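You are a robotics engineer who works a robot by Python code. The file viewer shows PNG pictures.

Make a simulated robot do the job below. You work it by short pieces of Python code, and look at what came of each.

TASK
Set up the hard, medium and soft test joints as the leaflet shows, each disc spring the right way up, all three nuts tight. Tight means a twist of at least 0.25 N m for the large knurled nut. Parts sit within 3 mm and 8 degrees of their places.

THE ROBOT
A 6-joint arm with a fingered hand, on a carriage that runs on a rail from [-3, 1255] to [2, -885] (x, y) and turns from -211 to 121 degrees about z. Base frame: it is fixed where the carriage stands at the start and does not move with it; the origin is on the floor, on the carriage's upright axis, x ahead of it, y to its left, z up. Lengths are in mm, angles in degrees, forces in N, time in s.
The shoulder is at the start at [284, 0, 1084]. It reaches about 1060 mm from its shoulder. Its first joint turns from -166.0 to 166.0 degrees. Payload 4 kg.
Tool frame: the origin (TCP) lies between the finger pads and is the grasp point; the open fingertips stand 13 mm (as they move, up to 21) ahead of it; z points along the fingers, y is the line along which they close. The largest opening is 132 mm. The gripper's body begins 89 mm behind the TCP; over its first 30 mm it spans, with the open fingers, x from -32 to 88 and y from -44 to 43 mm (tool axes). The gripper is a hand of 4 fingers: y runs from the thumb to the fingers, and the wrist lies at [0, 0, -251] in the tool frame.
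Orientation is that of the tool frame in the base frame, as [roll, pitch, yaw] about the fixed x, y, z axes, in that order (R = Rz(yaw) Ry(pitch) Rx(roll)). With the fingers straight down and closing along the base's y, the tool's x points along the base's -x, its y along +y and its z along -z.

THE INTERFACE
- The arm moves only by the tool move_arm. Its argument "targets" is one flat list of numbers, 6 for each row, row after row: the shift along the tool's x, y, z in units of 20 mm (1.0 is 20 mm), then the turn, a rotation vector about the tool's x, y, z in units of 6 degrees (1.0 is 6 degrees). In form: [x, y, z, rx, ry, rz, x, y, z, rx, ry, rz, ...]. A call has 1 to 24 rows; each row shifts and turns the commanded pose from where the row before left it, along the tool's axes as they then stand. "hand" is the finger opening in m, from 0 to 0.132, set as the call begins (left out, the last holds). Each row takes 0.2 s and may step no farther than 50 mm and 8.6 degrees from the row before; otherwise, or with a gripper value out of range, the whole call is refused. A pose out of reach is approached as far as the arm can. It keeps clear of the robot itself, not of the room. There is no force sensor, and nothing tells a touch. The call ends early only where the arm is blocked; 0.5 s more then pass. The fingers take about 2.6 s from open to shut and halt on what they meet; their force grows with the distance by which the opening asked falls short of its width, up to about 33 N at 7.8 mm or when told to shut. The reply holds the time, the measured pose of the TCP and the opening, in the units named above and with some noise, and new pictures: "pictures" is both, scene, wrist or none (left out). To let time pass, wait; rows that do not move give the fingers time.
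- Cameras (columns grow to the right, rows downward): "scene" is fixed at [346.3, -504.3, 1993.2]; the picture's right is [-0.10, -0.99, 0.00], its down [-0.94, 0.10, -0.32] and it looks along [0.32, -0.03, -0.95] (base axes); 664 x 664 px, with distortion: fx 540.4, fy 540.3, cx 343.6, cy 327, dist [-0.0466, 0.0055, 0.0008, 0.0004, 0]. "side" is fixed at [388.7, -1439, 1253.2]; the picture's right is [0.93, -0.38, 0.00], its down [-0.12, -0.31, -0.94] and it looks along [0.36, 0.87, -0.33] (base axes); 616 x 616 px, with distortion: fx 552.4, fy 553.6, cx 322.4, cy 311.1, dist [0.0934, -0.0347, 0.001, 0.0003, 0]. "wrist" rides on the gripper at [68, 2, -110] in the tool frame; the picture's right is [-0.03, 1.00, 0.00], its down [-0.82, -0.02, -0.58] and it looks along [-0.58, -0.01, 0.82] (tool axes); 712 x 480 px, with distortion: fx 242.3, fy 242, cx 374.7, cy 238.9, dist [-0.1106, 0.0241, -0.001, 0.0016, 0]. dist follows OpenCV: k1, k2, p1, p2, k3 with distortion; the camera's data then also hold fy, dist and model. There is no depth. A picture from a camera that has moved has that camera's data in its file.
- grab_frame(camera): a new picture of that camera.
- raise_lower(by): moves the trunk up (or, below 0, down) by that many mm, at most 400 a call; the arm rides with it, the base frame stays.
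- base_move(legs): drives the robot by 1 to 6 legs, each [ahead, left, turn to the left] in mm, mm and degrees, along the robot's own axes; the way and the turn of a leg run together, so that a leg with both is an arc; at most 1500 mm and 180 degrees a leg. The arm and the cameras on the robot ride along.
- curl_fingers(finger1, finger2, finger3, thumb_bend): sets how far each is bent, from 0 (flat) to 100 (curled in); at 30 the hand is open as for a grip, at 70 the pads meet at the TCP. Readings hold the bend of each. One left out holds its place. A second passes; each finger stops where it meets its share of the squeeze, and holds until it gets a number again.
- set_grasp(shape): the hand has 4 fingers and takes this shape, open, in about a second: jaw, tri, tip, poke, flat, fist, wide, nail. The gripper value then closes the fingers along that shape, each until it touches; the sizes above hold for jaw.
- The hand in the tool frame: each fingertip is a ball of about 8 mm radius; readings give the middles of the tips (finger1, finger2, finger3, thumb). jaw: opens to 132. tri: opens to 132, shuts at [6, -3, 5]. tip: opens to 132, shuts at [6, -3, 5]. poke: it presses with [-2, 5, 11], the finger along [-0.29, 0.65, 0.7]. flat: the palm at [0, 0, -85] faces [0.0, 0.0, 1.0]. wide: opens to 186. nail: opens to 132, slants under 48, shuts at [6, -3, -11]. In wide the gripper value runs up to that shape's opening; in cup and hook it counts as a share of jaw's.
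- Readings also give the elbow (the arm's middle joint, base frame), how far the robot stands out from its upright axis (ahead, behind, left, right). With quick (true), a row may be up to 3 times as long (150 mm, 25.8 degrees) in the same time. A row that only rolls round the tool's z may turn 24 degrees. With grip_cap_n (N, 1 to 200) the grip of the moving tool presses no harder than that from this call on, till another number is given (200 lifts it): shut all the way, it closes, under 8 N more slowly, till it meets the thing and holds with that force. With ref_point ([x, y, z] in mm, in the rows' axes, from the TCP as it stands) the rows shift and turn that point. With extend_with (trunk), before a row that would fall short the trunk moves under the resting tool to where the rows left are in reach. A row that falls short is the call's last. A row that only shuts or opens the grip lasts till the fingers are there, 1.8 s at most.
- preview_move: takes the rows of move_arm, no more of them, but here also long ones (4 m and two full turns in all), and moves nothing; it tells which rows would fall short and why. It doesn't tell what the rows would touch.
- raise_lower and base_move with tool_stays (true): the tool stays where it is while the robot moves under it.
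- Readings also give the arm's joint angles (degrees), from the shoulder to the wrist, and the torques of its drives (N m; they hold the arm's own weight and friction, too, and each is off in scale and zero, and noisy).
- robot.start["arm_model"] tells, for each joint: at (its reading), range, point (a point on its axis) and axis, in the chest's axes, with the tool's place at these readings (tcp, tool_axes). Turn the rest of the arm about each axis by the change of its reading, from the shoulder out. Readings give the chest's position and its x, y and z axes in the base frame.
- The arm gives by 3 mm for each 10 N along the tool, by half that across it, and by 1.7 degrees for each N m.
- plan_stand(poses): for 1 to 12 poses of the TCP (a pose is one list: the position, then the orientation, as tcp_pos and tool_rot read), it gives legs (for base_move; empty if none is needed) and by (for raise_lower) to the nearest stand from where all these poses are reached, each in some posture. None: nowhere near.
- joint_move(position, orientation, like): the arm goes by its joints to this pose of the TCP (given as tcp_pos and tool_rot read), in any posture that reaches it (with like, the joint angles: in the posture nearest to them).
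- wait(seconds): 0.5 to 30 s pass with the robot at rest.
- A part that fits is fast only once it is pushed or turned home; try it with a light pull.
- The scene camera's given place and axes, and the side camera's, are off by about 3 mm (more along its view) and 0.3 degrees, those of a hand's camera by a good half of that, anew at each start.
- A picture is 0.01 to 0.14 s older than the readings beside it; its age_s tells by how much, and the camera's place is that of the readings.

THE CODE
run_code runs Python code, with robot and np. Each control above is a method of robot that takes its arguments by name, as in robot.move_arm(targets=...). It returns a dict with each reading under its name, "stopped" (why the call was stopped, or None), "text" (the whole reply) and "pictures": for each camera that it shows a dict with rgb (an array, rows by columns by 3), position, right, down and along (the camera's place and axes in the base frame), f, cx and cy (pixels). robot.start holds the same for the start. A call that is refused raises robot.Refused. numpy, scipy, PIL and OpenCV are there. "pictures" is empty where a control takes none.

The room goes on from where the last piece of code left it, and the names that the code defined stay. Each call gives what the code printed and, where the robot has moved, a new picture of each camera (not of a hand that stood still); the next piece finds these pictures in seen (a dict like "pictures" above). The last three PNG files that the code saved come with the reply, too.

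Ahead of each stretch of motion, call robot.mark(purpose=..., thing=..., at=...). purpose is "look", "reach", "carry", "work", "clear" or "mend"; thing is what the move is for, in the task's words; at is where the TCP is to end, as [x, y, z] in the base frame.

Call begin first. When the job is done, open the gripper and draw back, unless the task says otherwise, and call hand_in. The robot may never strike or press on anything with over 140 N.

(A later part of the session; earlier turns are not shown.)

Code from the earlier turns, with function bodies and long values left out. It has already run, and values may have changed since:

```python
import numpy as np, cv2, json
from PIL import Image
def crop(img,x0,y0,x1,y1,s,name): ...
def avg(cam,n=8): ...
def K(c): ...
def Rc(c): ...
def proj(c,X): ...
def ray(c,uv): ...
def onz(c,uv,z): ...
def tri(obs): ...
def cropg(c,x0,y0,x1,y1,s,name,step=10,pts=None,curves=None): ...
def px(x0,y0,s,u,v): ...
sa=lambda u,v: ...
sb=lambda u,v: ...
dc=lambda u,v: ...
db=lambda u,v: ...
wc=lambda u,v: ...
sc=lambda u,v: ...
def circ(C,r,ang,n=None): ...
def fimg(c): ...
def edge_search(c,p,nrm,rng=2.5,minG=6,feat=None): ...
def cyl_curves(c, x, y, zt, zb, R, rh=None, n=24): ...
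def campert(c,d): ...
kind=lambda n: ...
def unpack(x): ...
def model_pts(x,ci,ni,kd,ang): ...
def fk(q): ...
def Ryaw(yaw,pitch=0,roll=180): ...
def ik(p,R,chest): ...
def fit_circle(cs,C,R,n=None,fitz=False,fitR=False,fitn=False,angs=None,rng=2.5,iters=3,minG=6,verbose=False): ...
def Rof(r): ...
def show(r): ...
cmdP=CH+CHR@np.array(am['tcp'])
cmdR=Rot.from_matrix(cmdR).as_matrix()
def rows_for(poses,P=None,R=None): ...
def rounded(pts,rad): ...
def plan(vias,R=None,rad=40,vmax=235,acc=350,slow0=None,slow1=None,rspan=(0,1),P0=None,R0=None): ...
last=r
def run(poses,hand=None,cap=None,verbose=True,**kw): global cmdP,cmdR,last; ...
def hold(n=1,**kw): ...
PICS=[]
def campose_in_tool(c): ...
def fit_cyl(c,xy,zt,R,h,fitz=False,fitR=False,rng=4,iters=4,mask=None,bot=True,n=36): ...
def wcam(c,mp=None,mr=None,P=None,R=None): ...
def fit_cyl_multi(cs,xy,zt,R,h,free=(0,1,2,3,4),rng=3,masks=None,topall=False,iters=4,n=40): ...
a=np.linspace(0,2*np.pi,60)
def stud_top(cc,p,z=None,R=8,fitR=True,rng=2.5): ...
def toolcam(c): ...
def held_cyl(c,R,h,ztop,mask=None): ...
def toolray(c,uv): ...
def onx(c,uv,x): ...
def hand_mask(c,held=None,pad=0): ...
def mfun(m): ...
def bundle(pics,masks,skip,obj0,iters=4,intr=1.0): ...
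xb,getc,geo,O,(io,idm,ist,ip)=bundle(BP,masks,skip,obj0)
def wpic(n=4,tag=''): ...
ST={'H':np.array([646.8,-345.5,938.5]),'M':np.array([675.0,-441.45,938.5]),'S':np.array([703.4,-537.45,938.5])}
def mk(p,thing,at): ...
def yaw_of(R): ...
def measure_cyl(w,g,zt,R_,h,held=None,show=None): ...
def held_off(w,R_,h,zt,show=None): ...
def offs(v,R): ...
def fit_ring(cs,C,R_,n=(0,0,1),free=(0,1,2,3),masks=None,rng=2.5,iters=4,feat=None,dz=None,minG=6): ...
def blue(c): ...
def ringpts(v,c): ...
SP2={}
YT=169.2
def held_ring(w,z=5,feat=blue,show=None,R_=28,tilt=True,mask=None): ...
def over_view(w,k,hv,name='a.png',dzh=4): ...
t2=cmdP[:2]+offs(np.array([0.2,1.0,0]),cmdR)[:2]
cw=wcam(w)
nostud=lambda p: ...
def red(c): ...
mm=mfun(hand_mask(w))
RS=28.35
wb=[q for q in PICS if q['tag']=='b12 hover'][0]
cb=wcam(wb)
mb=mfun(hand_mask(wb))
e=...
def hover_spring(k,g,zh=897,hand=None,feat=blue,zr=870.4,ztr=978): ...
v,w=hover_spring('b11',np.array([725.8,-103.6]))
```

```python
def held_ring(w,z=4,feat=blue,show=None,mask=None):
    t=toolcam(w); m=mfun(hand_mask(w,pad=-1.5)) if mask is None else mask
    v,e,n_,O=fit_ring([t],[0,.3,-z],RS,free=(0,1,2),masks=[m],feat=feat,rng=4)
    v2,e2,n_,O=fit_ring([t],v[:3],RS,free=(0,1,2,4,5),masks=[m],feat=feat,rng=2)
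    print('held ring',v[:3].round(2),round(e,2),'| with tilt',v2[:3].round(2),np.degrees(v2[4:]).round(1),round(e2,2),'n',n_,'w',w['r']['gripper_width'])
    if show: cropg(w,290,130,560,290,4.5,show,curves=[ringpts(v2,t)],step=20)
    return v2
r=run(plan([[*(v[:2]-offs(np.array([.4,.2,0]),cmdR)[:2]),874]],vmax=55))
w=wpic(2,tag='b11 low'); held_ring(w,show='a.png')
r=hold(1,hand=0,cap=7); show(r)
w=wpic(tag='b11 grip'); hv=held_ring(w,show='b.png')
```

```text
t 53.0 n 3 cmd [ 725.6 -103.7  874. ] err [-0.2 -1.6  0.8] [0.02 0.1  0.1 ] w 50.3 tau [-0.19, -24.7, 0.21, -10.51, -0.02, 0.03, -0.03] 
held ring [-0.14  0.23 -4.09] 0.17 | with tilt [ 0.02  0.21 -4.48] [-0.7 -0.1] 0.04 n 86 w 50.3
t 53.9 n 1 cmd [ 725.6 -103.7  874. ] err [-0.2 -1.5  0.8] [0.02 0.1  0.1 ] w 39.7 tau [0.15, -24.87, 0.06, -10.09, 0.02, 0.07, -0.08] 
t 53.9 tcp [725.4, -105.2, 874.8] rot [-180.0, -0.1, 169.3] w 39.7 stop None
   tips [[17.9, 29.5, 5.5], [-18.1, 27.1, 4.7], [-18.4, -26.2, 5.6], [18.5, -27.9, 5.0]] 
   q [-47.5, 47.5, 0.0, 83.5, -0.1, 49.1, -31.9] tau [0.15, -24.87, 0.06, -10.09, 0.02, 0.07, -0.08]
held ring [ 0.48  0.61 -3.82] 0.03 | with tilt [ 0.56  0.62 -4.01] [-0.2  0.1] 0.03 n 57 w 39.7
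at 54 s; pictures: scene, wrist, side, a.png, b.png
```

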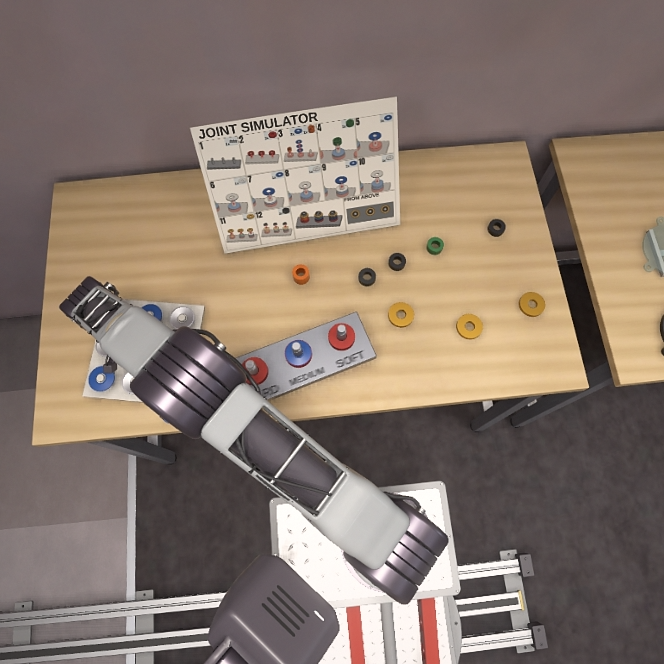

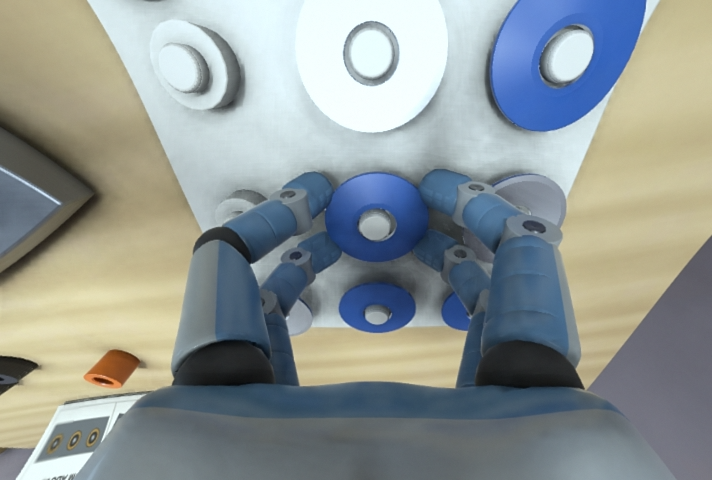

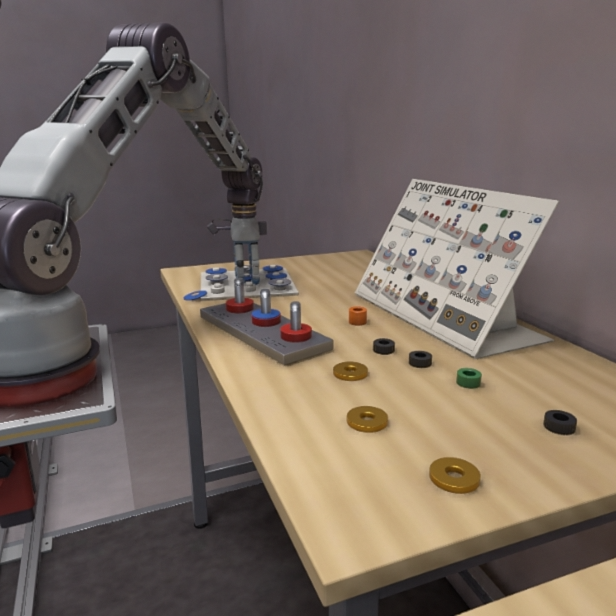

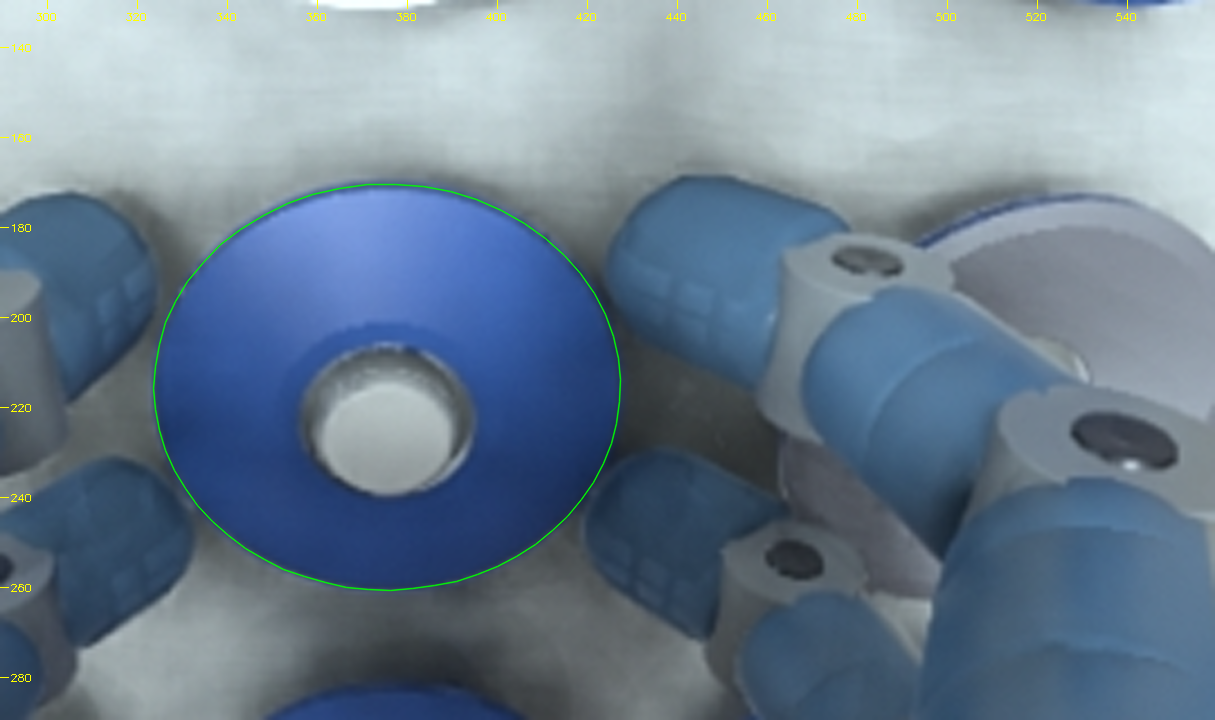

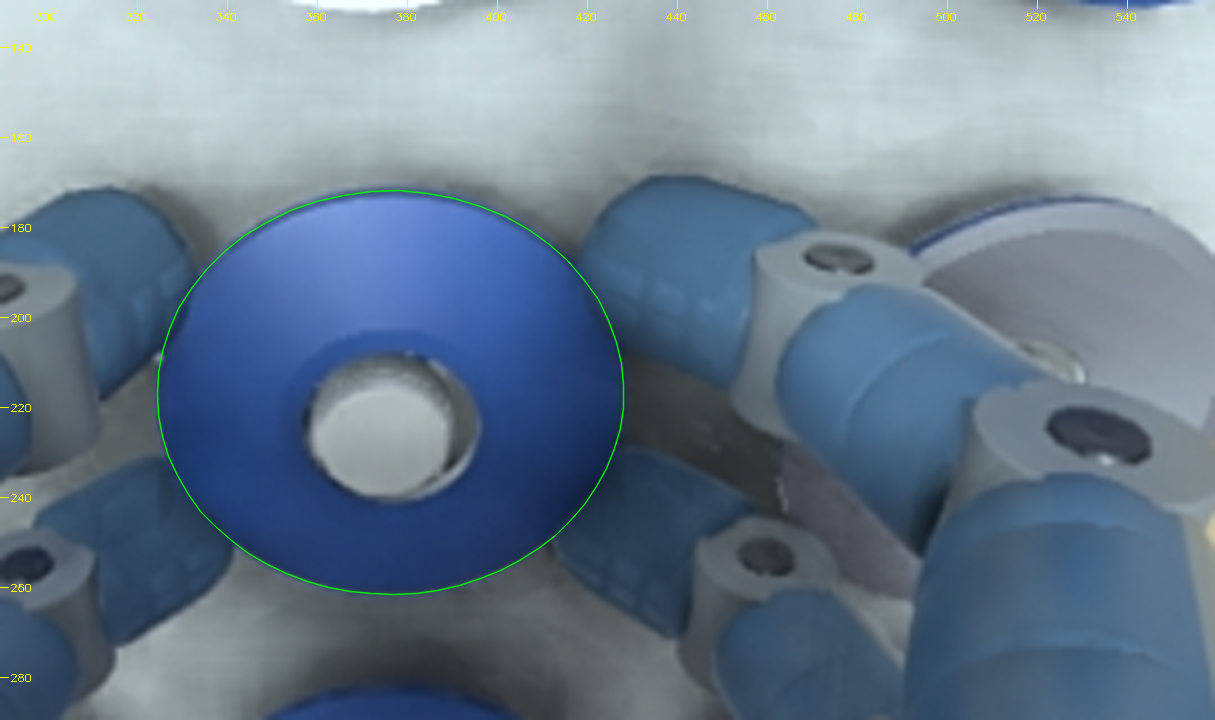

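```python
ST['M'][:2]=[675.8,-441.7]
t2=ST['M'][:2]-offs(hv[:3],cmdR)[:2]
mk('carry','disc spring',[*t2,899])
p0=cmdP[:2]+[0,-.3]
r=run(plan([[*p0,876],[*p0,980],[*t2,980],[*t2,946]],rad=[1,70,24],slow0=(10,40)))
w=wpic(tag='b11 over M'); cw=wcam(w); hv=held_ring(w)
print('H',stud_top(cw,ST['H'])[0].round(2))
def stud_in_hole(w,k,hv,dzh=4.2,name='a.png'):
    cw=wcam(w); t=toolcam(w); nn=np.array([hv[4],hv[5],1]);nn/=np.linalg.norm(nn)
    hole=proj(t,circ(hv[:3]+nn*dzh,9.6,a,nn)); 
    inside=lambda p:np.array([cv2.pointPolygonTest(hole.astype(np.float32),(float(u),float(v)),False)>0 for u,v in p])
    v,e,n_,O=fit_ring([cw],ST[k],8,free=(0,1),masks=[inside],rng=2.5,minG=3)
    print('stud through hole',v[:2].round(2),round(e,2),n_,'hole at',(w['P']+offs(hv[:3]+nn*dzh,w['R'])).round(2))
    cropg(w,310,140,445,275,7,name,curves=[ringpts(v,cw),ringpts(hv,t),proj(t,circ(hv[:3]+nn*dzh,10.4,a,nn))])
    return v
sv=stud_in_hole(w,'M',hv)
```

```text
t 57.2 n 14 cmd [ 675.1 -442.2  946. ] err [ 0.8 -0.2  0. ] [0.02 0.1  0.1 ] w 0.0 tau [-0.27, -14.3, -0.1, -8.43, -0.08, 0.18, -0.07] 
Traceback (most recent call last):
  File "code40", line 7, in <module>
    w=wpic(tag='b11 over M'); cw=wcam(w); hv=held_ring(w)
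                                             ~~~~~~~~~^^^
  File "code39", line 4, in held_ring
    v,e,n_,O=fit_ring([t],[0,.3,-z],RS,free=(0,1,2),masks=[m],feat=feat,rng=4)
             ~~~~~~~~^^^^^^^^^^^^^^^^^^^^^^^^^^^^^^^^^^^^^^^^^^^^^^^^^^^^^^^^^
  File "code31", line 17, in fit_ring
    s=least_squares(rs,v[free],loss='cauchy',f_scale=.3);v[free]=s.x
  File "code31", line 16, in rs
    return np.concatenate([((mp(w,c,an)-q)*nr).sum(1) for c,an,q,nr in O if len(an)])
           ~~~~~~~~~~~~~~^^^^^^^^^^^^^^^^^^^^^^^^^^^^^^^^^^^^^^^^^^^^^^^^^^^^^^^^^^^^
ValueError: need at least one array to concatenate
at 57 s; pictures: scene, wrist, side
```

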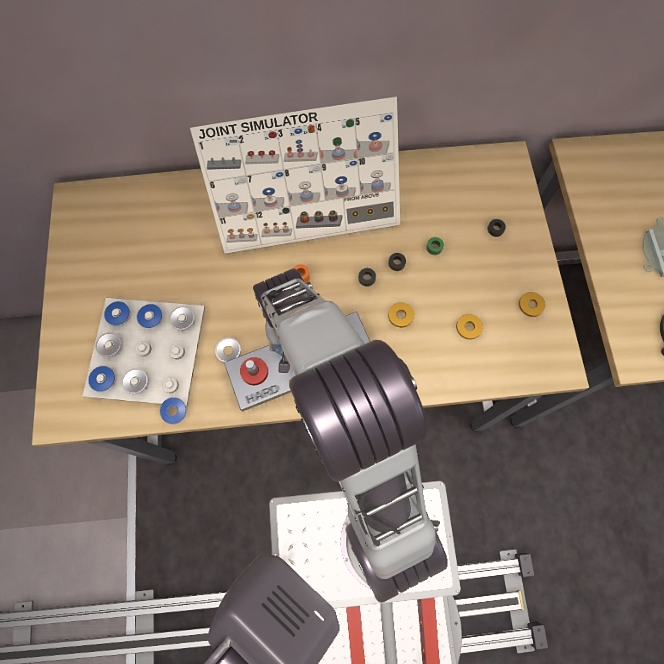

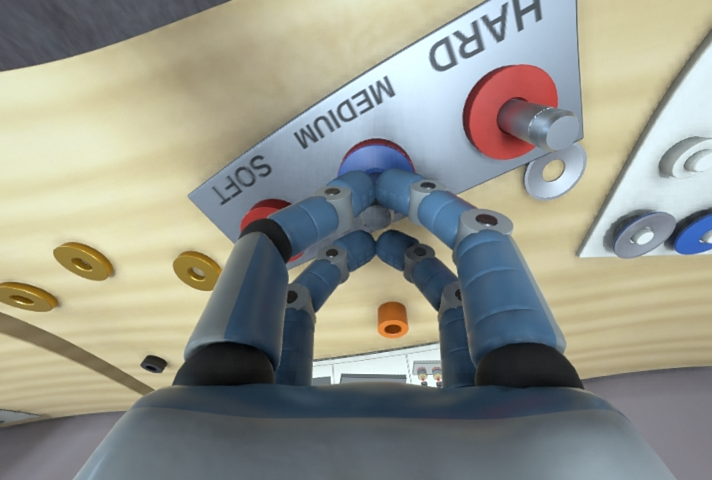

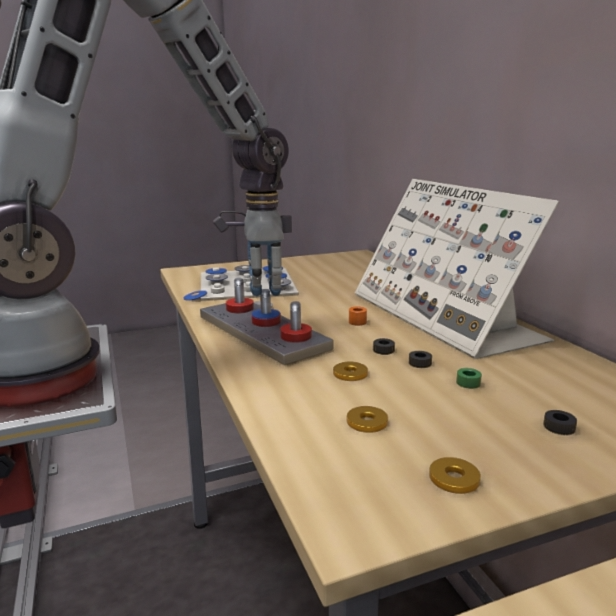

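```python
print(last['text'])
wD=PICS[-1]; cD=wcam(wD)
S1=avg('scene',8); S1c=campert(S1,xb[:6])
cropg(wD,500,110,620,230,8,'a.png'); cropg(S1,190,315,280,405,10,'b.png');
p=onz(cD,[555,171],856)[0]; print(p,onz(S1c,[228,350],856)[0])
cropg(wD,300,150,450,290,7,'c.png');
```

```text
time: 57.2
tcp_pos: [675.9, -442.4, 946.0]
tool_rot: [-180.0, -0.1, 169.3]
gripper_width: 0.0
shape: jaw
bend: [70.0, 70.0, 70.0, 70.0]
fingertips: [[17.8, 8.0, 4.9], [-18.2, 6.0, 5.6], [-17.8, -6.9, 5.7], [18.9, -6.8, 4.8]]
joint angles: [-19.8, 16.9, 0.0, 127.3, -0.2, 35.8, -59.6]
joint torques: [-0.27, -14.3, -0.1, -8.43, -0.08, 0.18, -0.07]
elbow: [438.5, -527.2, 1476.9]
joints allow a turn about the tool's z of: [230.0, -110.0]
trunk travel left (down, up): [-400.0, 228.0]
robot x, y, heading: [-1.9, -583.7, -0.4]
stands out: [734.0, 300.0, 2067.0, 535.0]
chest position: [285.8, -581.1, 1084.8]
chest axes: [[1.0, -0.0037, 0.0], [0.0037, 1.0, 0.0], [0.0, 0.0, 1.0]]
[ 707.20041764 -285.84090518  856.        ] [ 705.28639408 -287.77231149  856.        ]
at 57 s; pictures: a.png, b.png, c.png
```

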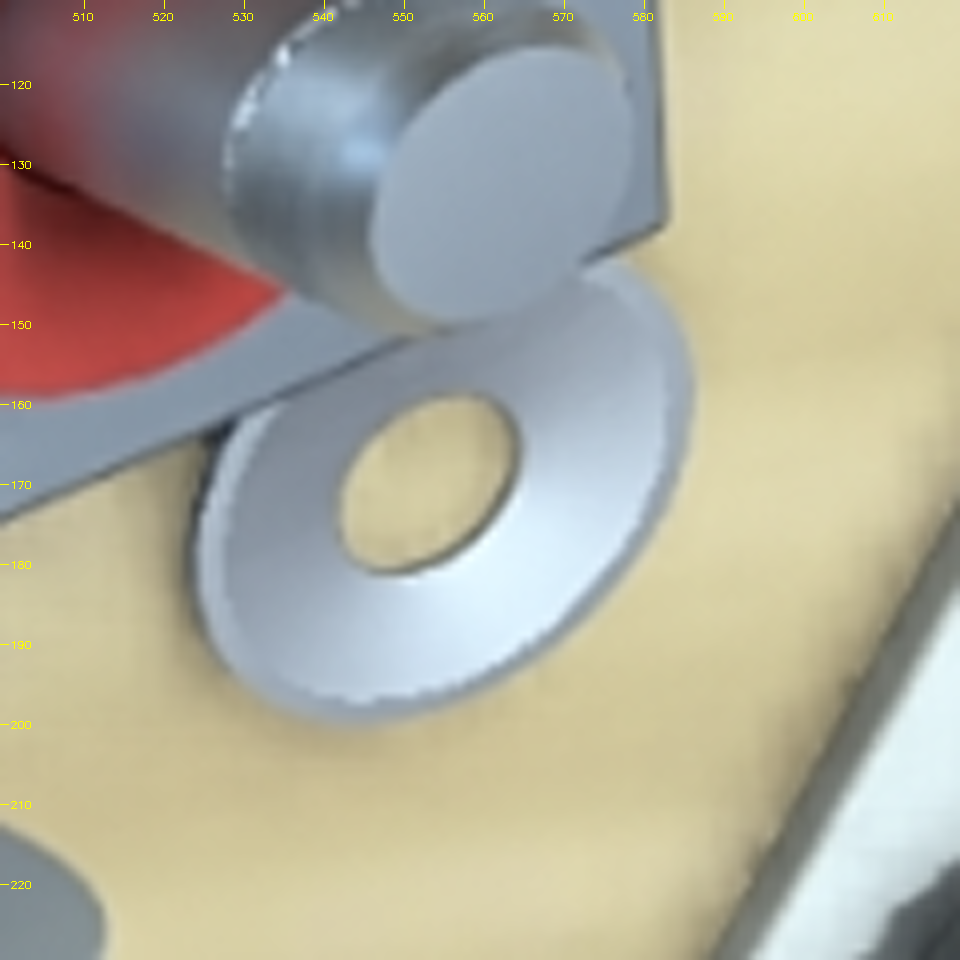

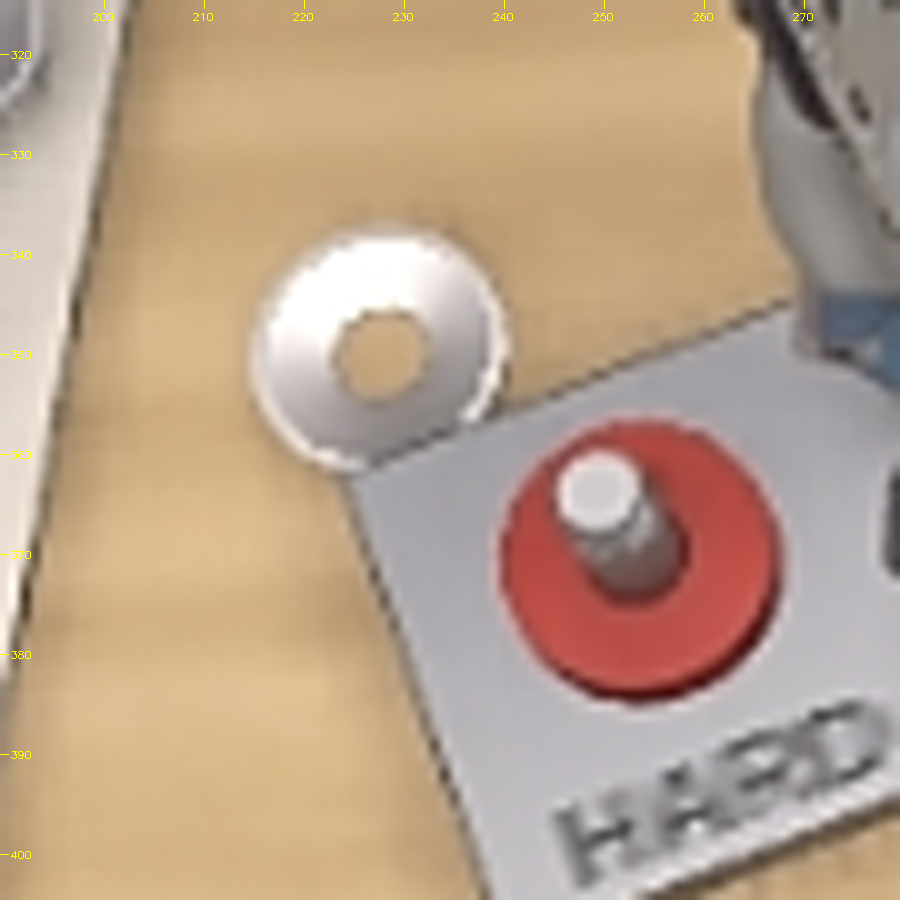

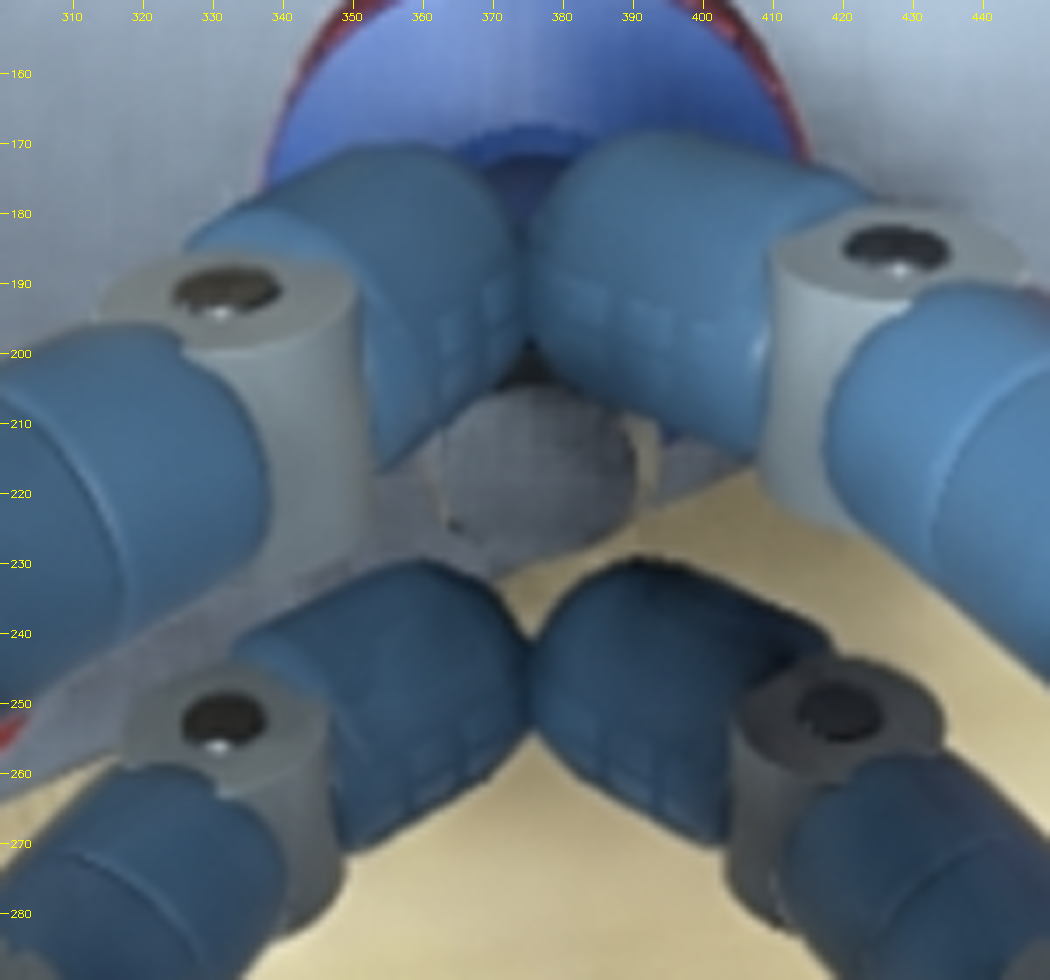

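```python
v,w=hover_spring('b00',np.array([813.8,-43.6]),hand=50,ztr=975)
```

```text
t 60.4 n 14 cmd [813.8 -43.6 897. ] err [ 0.3 -0.7 -0.4] [0.02 0.1  0.1 ] w 49.3 tau [0.37, -28.98, -0.15, -11.54, 0.04, 0.0, -0.05] 
b00 [813.1  -44.87 870.03] 0.17 shift [-0.7 -1.3]
at 60 s; pictures: scene, wrist, side, a.png
```

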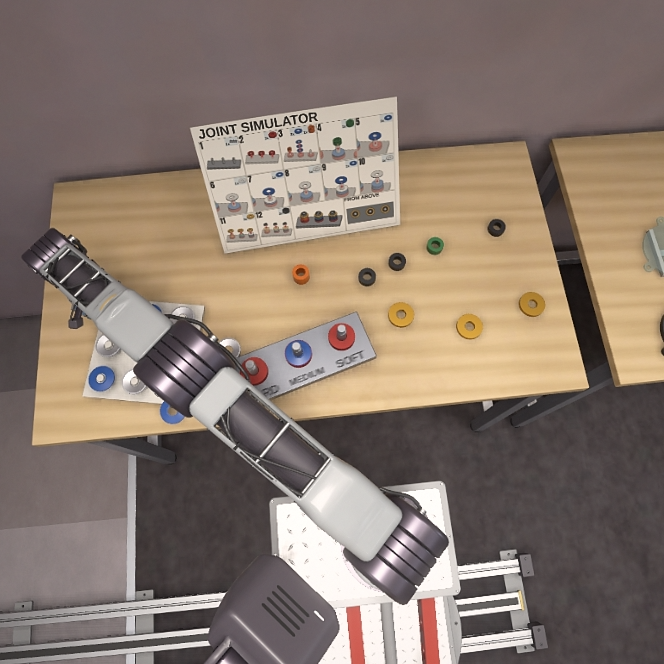

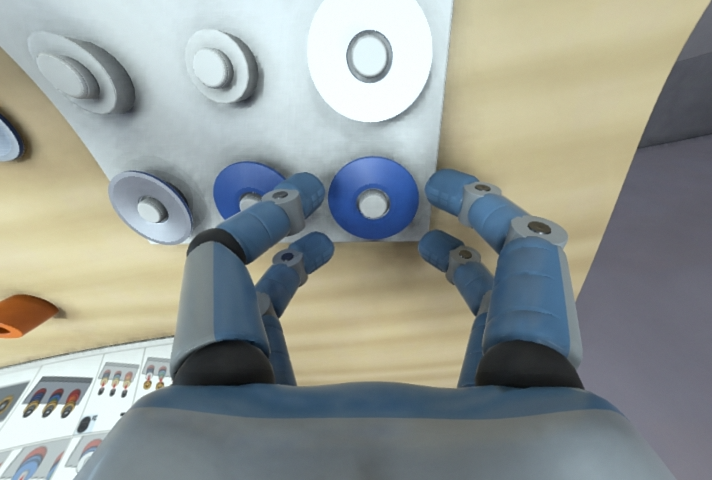

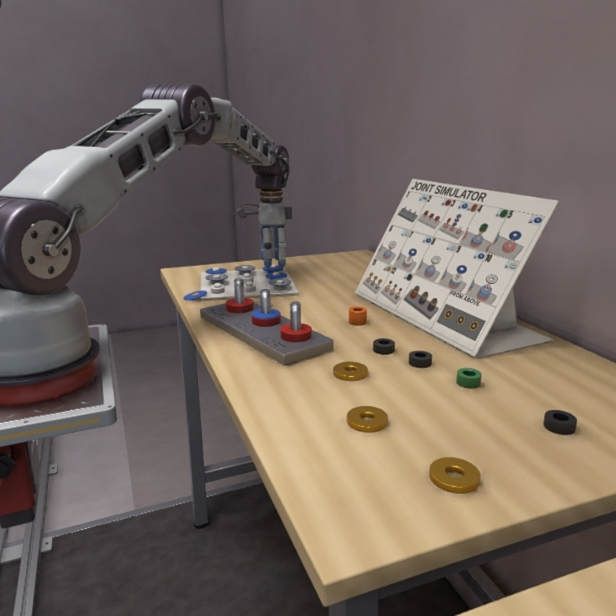

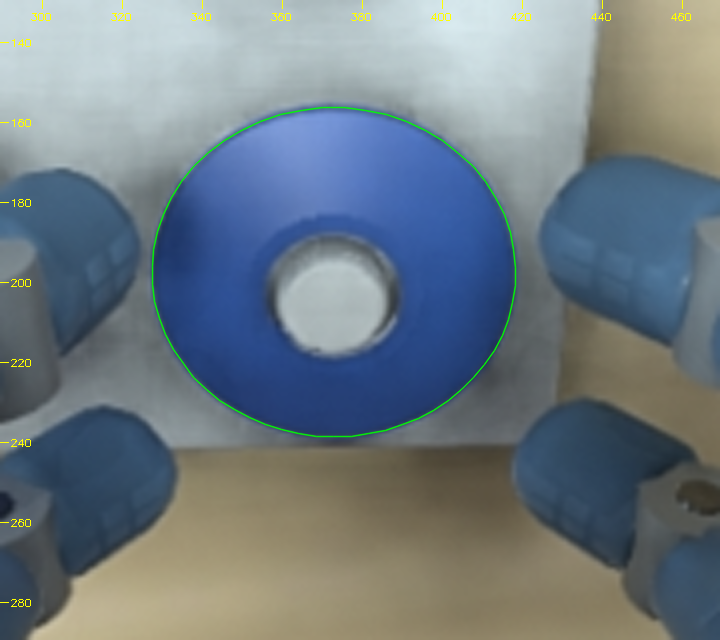

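```python
def peg(w,g,z=879.5):
    cw=wcam(w); v,e,n_,O=fit_ring([cw],[*g,z],7.8,free=(0,1,3),rng=2); print('peg',v[:4].round(2),round(e,2)); return v
pg=peg(w,v[:2])
r=run(plan([[*(v[:2]-offs(np.array([.5,.4,0]),cmdR)[:2]),875]],vmax=55))
def tipsum(r):
    t=np.array(r['fingertips']); return 'near %.1f far %.1f w %.1f bend %s'%(t[0,1]-t[3,1]-16,t[1,1]-t[2,1]-16,r['gripper_width'],r['bend'])
w=wpic(2,tag='b00 low'); held_ring(w)
r=hold(1,hand=38.5,cap=3); print(tipsum(r))
w=wpic(2,tag='b00 grip'); hv=held_ring(w,show='a.png')
mk('carry','disc spring',[*cmdP[:2],877])
r=run(plan([cmdP+[0,0,2]],vmax=20)); print(tipsum(r))
w=wpic(2,tag='b00 lift2'); hv=held_ring(w)
for i in range(3):
    last=robot.wait(seconds=1.5); print(last['time'],tipsum(last))
    w=wpic(2,tag='b00 wait'); hv=held_ring(w,show='b.png')
```

```text
peg [811.5  -44.72 879.5    7.77] 0.32
t 61.4 n 3 cmd [812.5 -45.2 875. ] err [-0.7 -0.8  0.1] [0.02 0.1  0.1 ] w 49.3 tau [0.29, -28.63, 0.01, -10.85, -0.04, 0.04, -0.1] 
held ring [ 0.54  1.2  -4.42] 0.17 | with tilt [ 0.74  1.16 -4.91] [-1.  -0.2] 0.07 n 81 w 49.3
t 62.3 n 1 cmd [812.5 -45.2 875. ] err [-0.7 -0.8 -0.2] [0.02 0.1  0.1 ] w 41.0 tau [0.37, -28.72, 0.18, -11.93, -0.01, 0.09, -0.09] 
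near 42.1 far 40.8 w 41.0 bend [57.0, 58.0, 58.0, 57.0]
held ring [ 0.32  0.21 -4.16] 0.23 | with tilt [ 0.6   0.13 -4.73] [-1.  -0.9] 0.06 n 61 w 41.0
t 62.9 n 1 cmd [812.5 -45.2 877. ] err [-1.2 -1.7 -0.2] [0.02 0.1  0.1 ] w 41.5 tau [0.38, -28.9, 0.22, -12.07, 0.0, 0.18, -0.1] 
near 42.1 far 40.8 w 41.5 bend [57.0, 58.0, 58.0, 57.0]
held ring [ 0.26  0.15 -4.07] 0.23 | with tilt [ 0.57  0.08 -4.7 ] [-0.9 -0.8] 0.04 n 61 w 41.5
64.4 near 42.1 far 40.8 w 41.5 bend [57.0, 58.0, 58.0, 57.0]
held ring [ 0.25  0.15 -3.98] 0.22 | with tilt [ 0.52  0.07 -4.62] [-0.9 -1. ] 0.04 n 61 w 41.5
65.9 near 42.1 far 40.8 w 41.5 bend [57.0, 58.0, 58.0, 57.0]
held ring [ 0.25  0.14 -4.01] 0.23 | with tilt [ 0.55  0.07 -4.69] [-0.9 -0.9] 0.04 n 61 w 41.5
67.4 near 42.1 far 40.8 w 41.5 bend [57.0, 58.0, 58.0, 57.0]
held ring [ 0.23  0.14 -3.98] 0.22 | with tilt [ 0.57  0.07 -4.71] [-1. -1.] 0.05 n 61 w 41.5
at 67 s; pictures: scene, wrist, side, a.png, b.png
```

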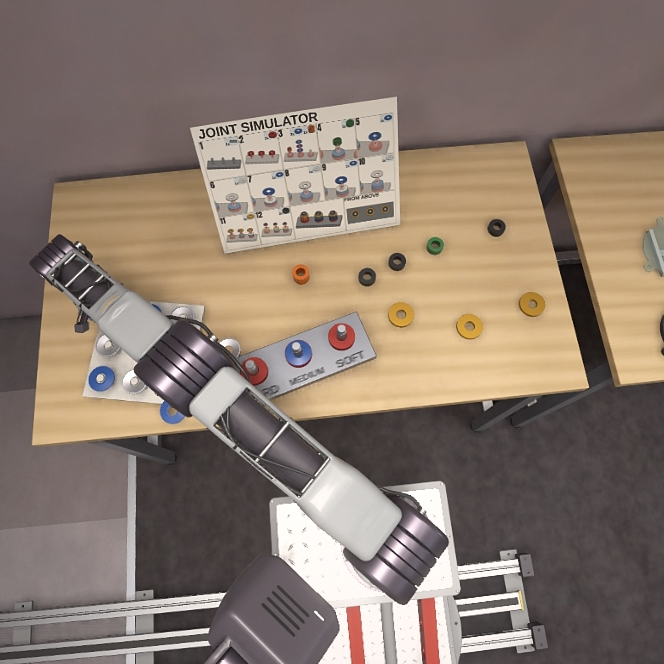

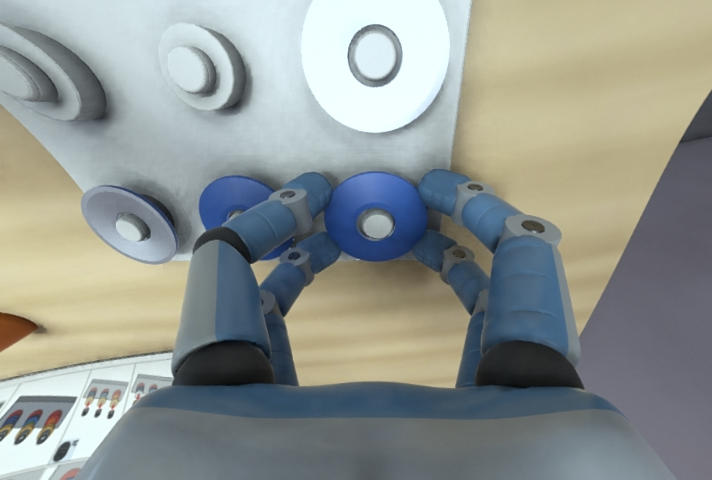

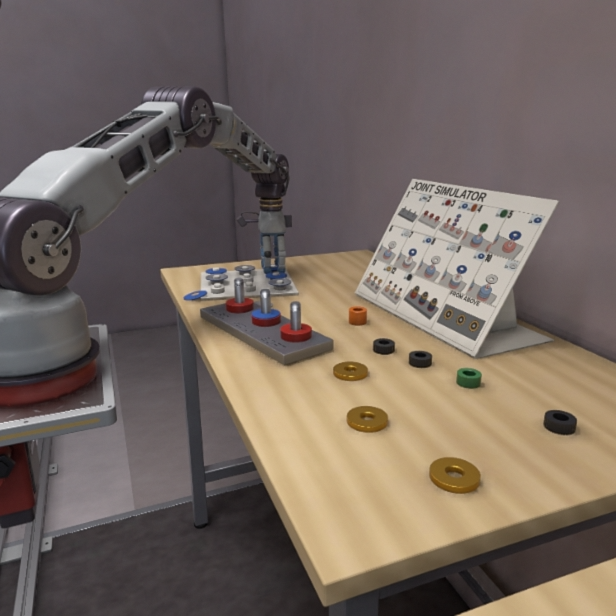

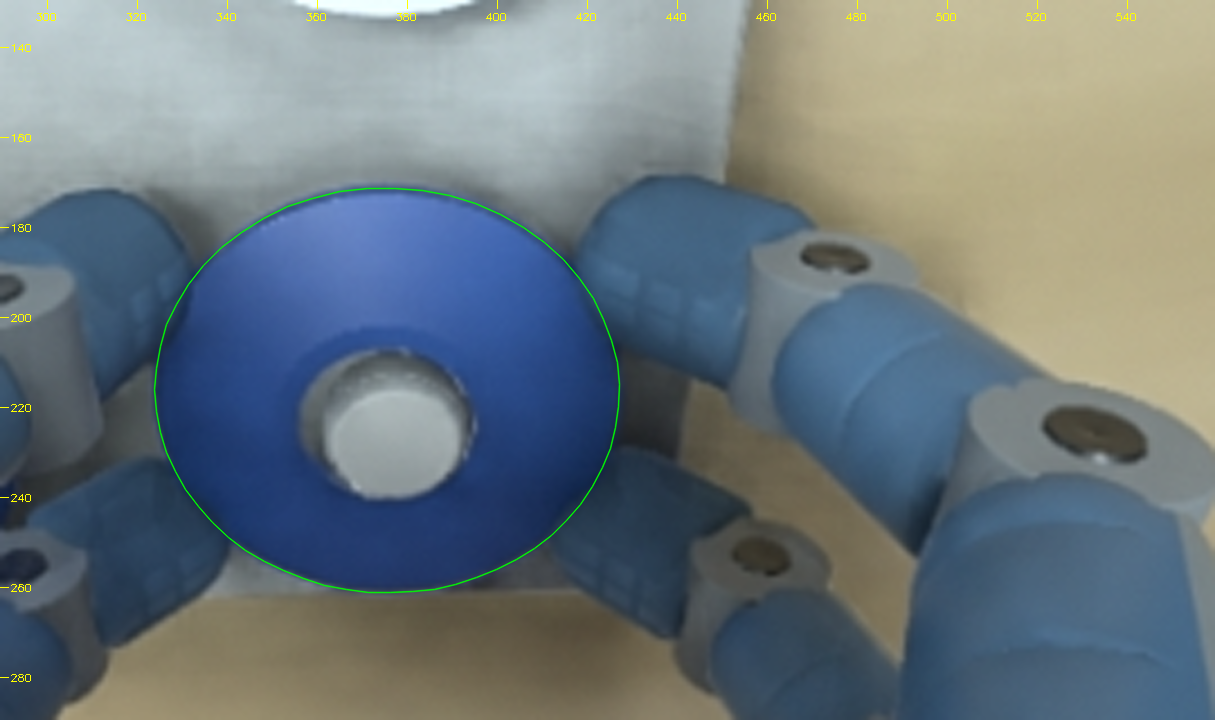

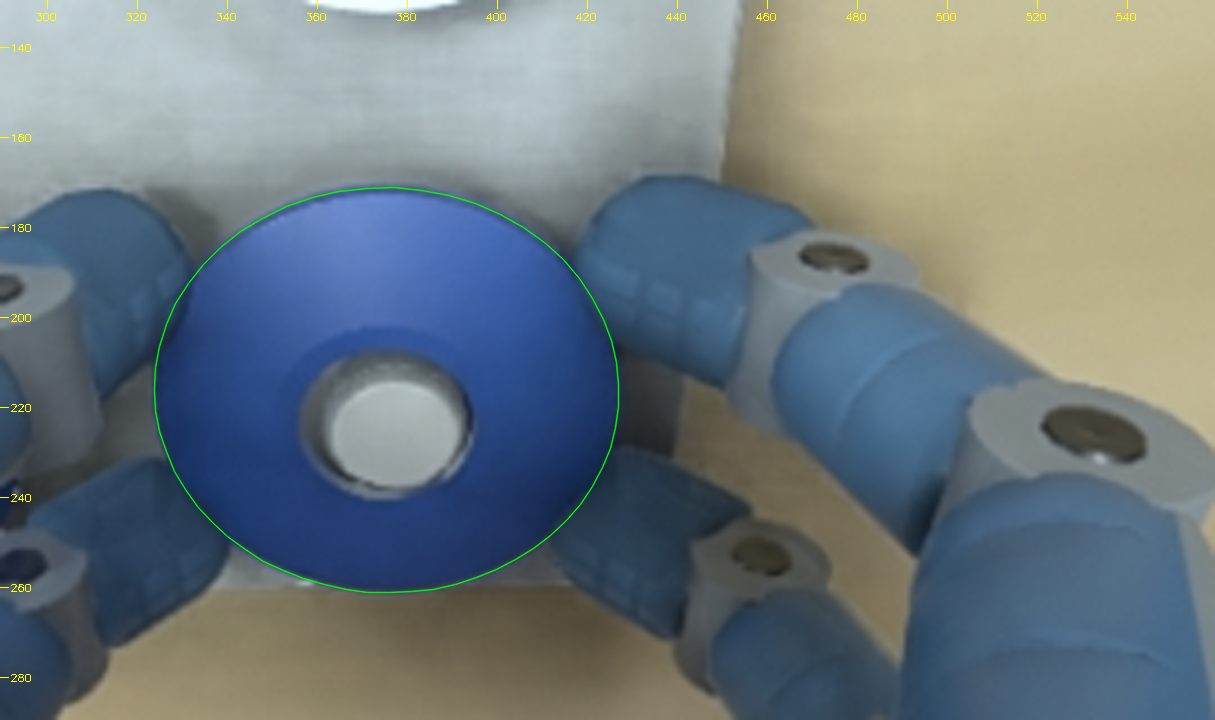

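```python
t2=ST['M'][:2]-offs(hv[:3],cmdR)[:2]
mk('carry','disc spring',[*t2,899])
p0=cmdP[:2]+offs(np.array([0,.6,0]),cmdR)[:2]
r=run(plan([[*p0,878],[*p0,898]],rad=1,vmax=50,slow0=(6,20))); print(tipsum(r))
w=wpic(2,tag='b00 lifted'); hv=held_ring(w,show='a.png')
```

```text
t 68.6 n 4 cmd [812.7 -44.6 898. ] err [-0.5 -1.3 -0.1] [0.02 0.1  0.1 ] w 41.5 tau [0.54, -28.46, -0.05, -12.07, -0.04, 0.15, -0.13] 
near 42.1 far 40.8 w 41.5 bend [57.0, 58.0, 58.0, 57.0]
held ring [ 0.28  0.17 -4.12] 0.24 | with tilt [ 0.66  0.05 -4.99] [-1.2 -0.9] 0.03 n 61 w 41.5
at 69 s; pictures: scene, wrist, side, a.png
```

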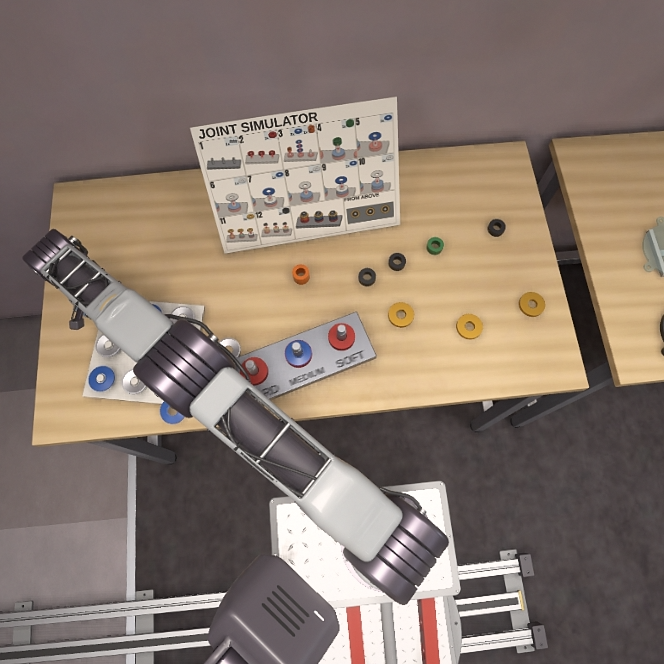

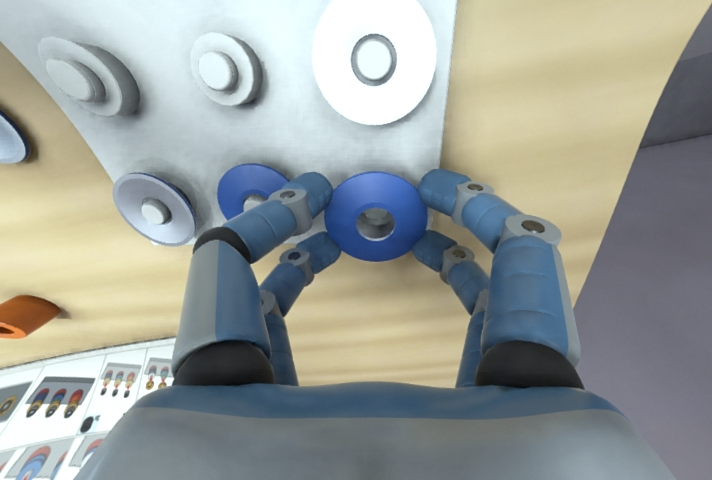

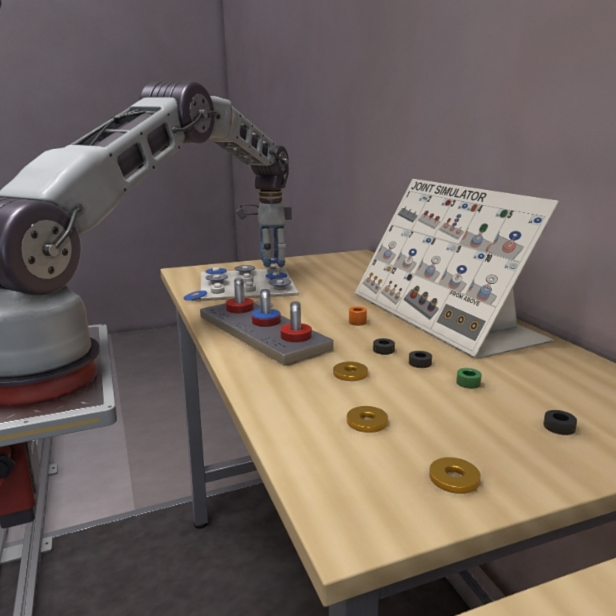

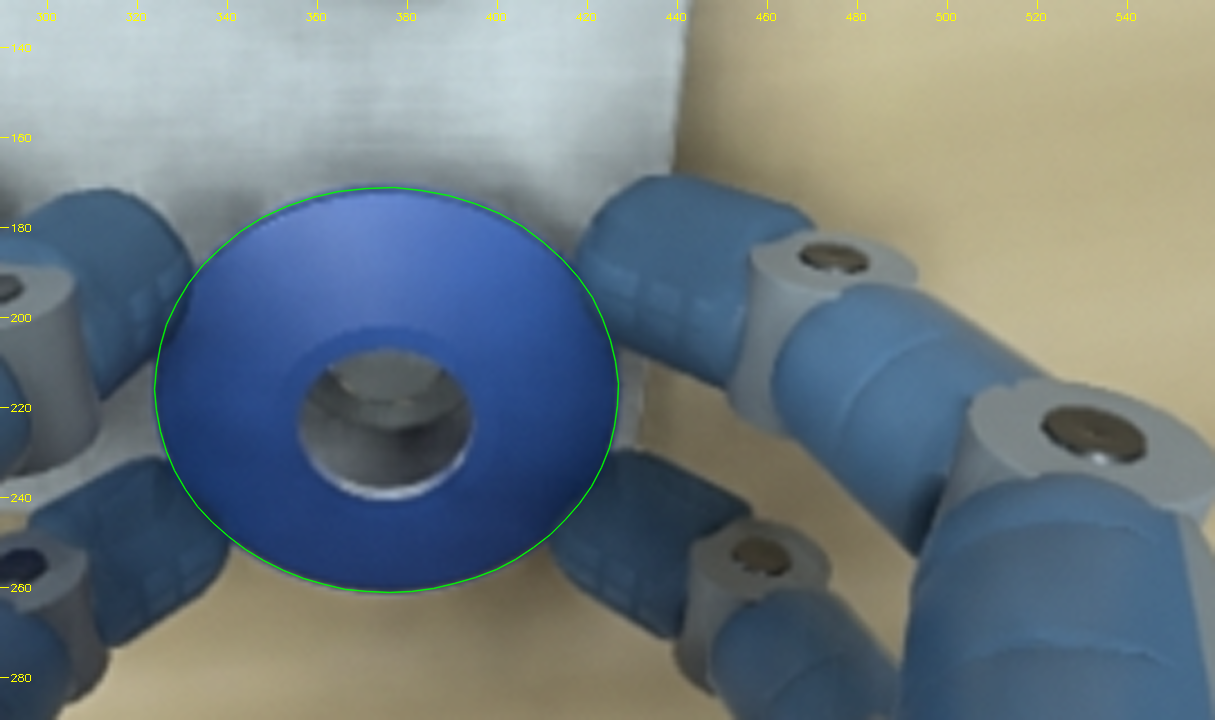

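```python
t2=ST['M'][:2]-offs(hv[:3],cmdR)[:2]
r=run(plan([[775,-260,902],[722,-380,966],[*t2,966],[*t2,946]],rad=[70,40,18],vmax=190,acc=250)); print(tipsum(r))
w=wpic(tag='b00 over M'); cw=wcam(w); hv=held_ring(w)
print('H',stud_top(cw,ST['H'])[0].round(2))
def stud_in_hole(w,k,hv,dzh=4.0,name='a.png'):
    cw=wcam(w); t=toolcam(w); nn=np.array([hv[4],hv[5],1]);nn/=np.linalg.norm(nn)
    hole=proj(t,circ(hv[:3]+nn*dzh,9.3,a,nn)); 
    inside=lambda p:np.array([cv2.pointPolygonTest(hole.astype(np.float32),(float(u),float(v)),False)>0 for u,v in p])
    v,e,n_,O=fit_ring([cw],ST[k],8,free=(0,1),masks=[inside],rng=2.5,minG=3)
    hp=w['P']+offs(hv[:3]+nn*dzh,w['R'])
    print('stud through hole',v[:2].round(2),round(e,2),n_,'hole at',hp.round(2))
    cropg(w,310,140,445,275,7,name,curves=[ringpts(v,cw),ringpts(hv,t),proj(t,circ(hv[:3]+nn*dzh,10.4,a,nn))])
    return v,hp
sv,hp=stud_in_hole(w,'M',hv)
```

```text
t 72.1 n 16 cmd [ 675.1 -441.6  946. ] err [-0.1 -1.  -0.4] [0.02 0.1  0.1 ] w 41.6 tau [-0.07, -13.94, -0.04, -8.61, -0.09, 0.11, -0.06] 
near 42.1 far 40.1 w 41.6 bend [57.0, 58.0, 58.0, 57.0]
held ring [ 0.84  0.15 -4.58] 0.11 | with tilt [ 0.74  0.01 -4.62] [-0.4 -1. ] 0.05 n 55 w 41.6
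H [ 647.42 -345.28  938.5     7.98    0.      0.  ]
stud through hole [ 675.57 -442.17] 0.24 44 hole at [ 675.83 -441.81  945.38]
at 72 s; pictures: scene, wrist, side, a.png
```

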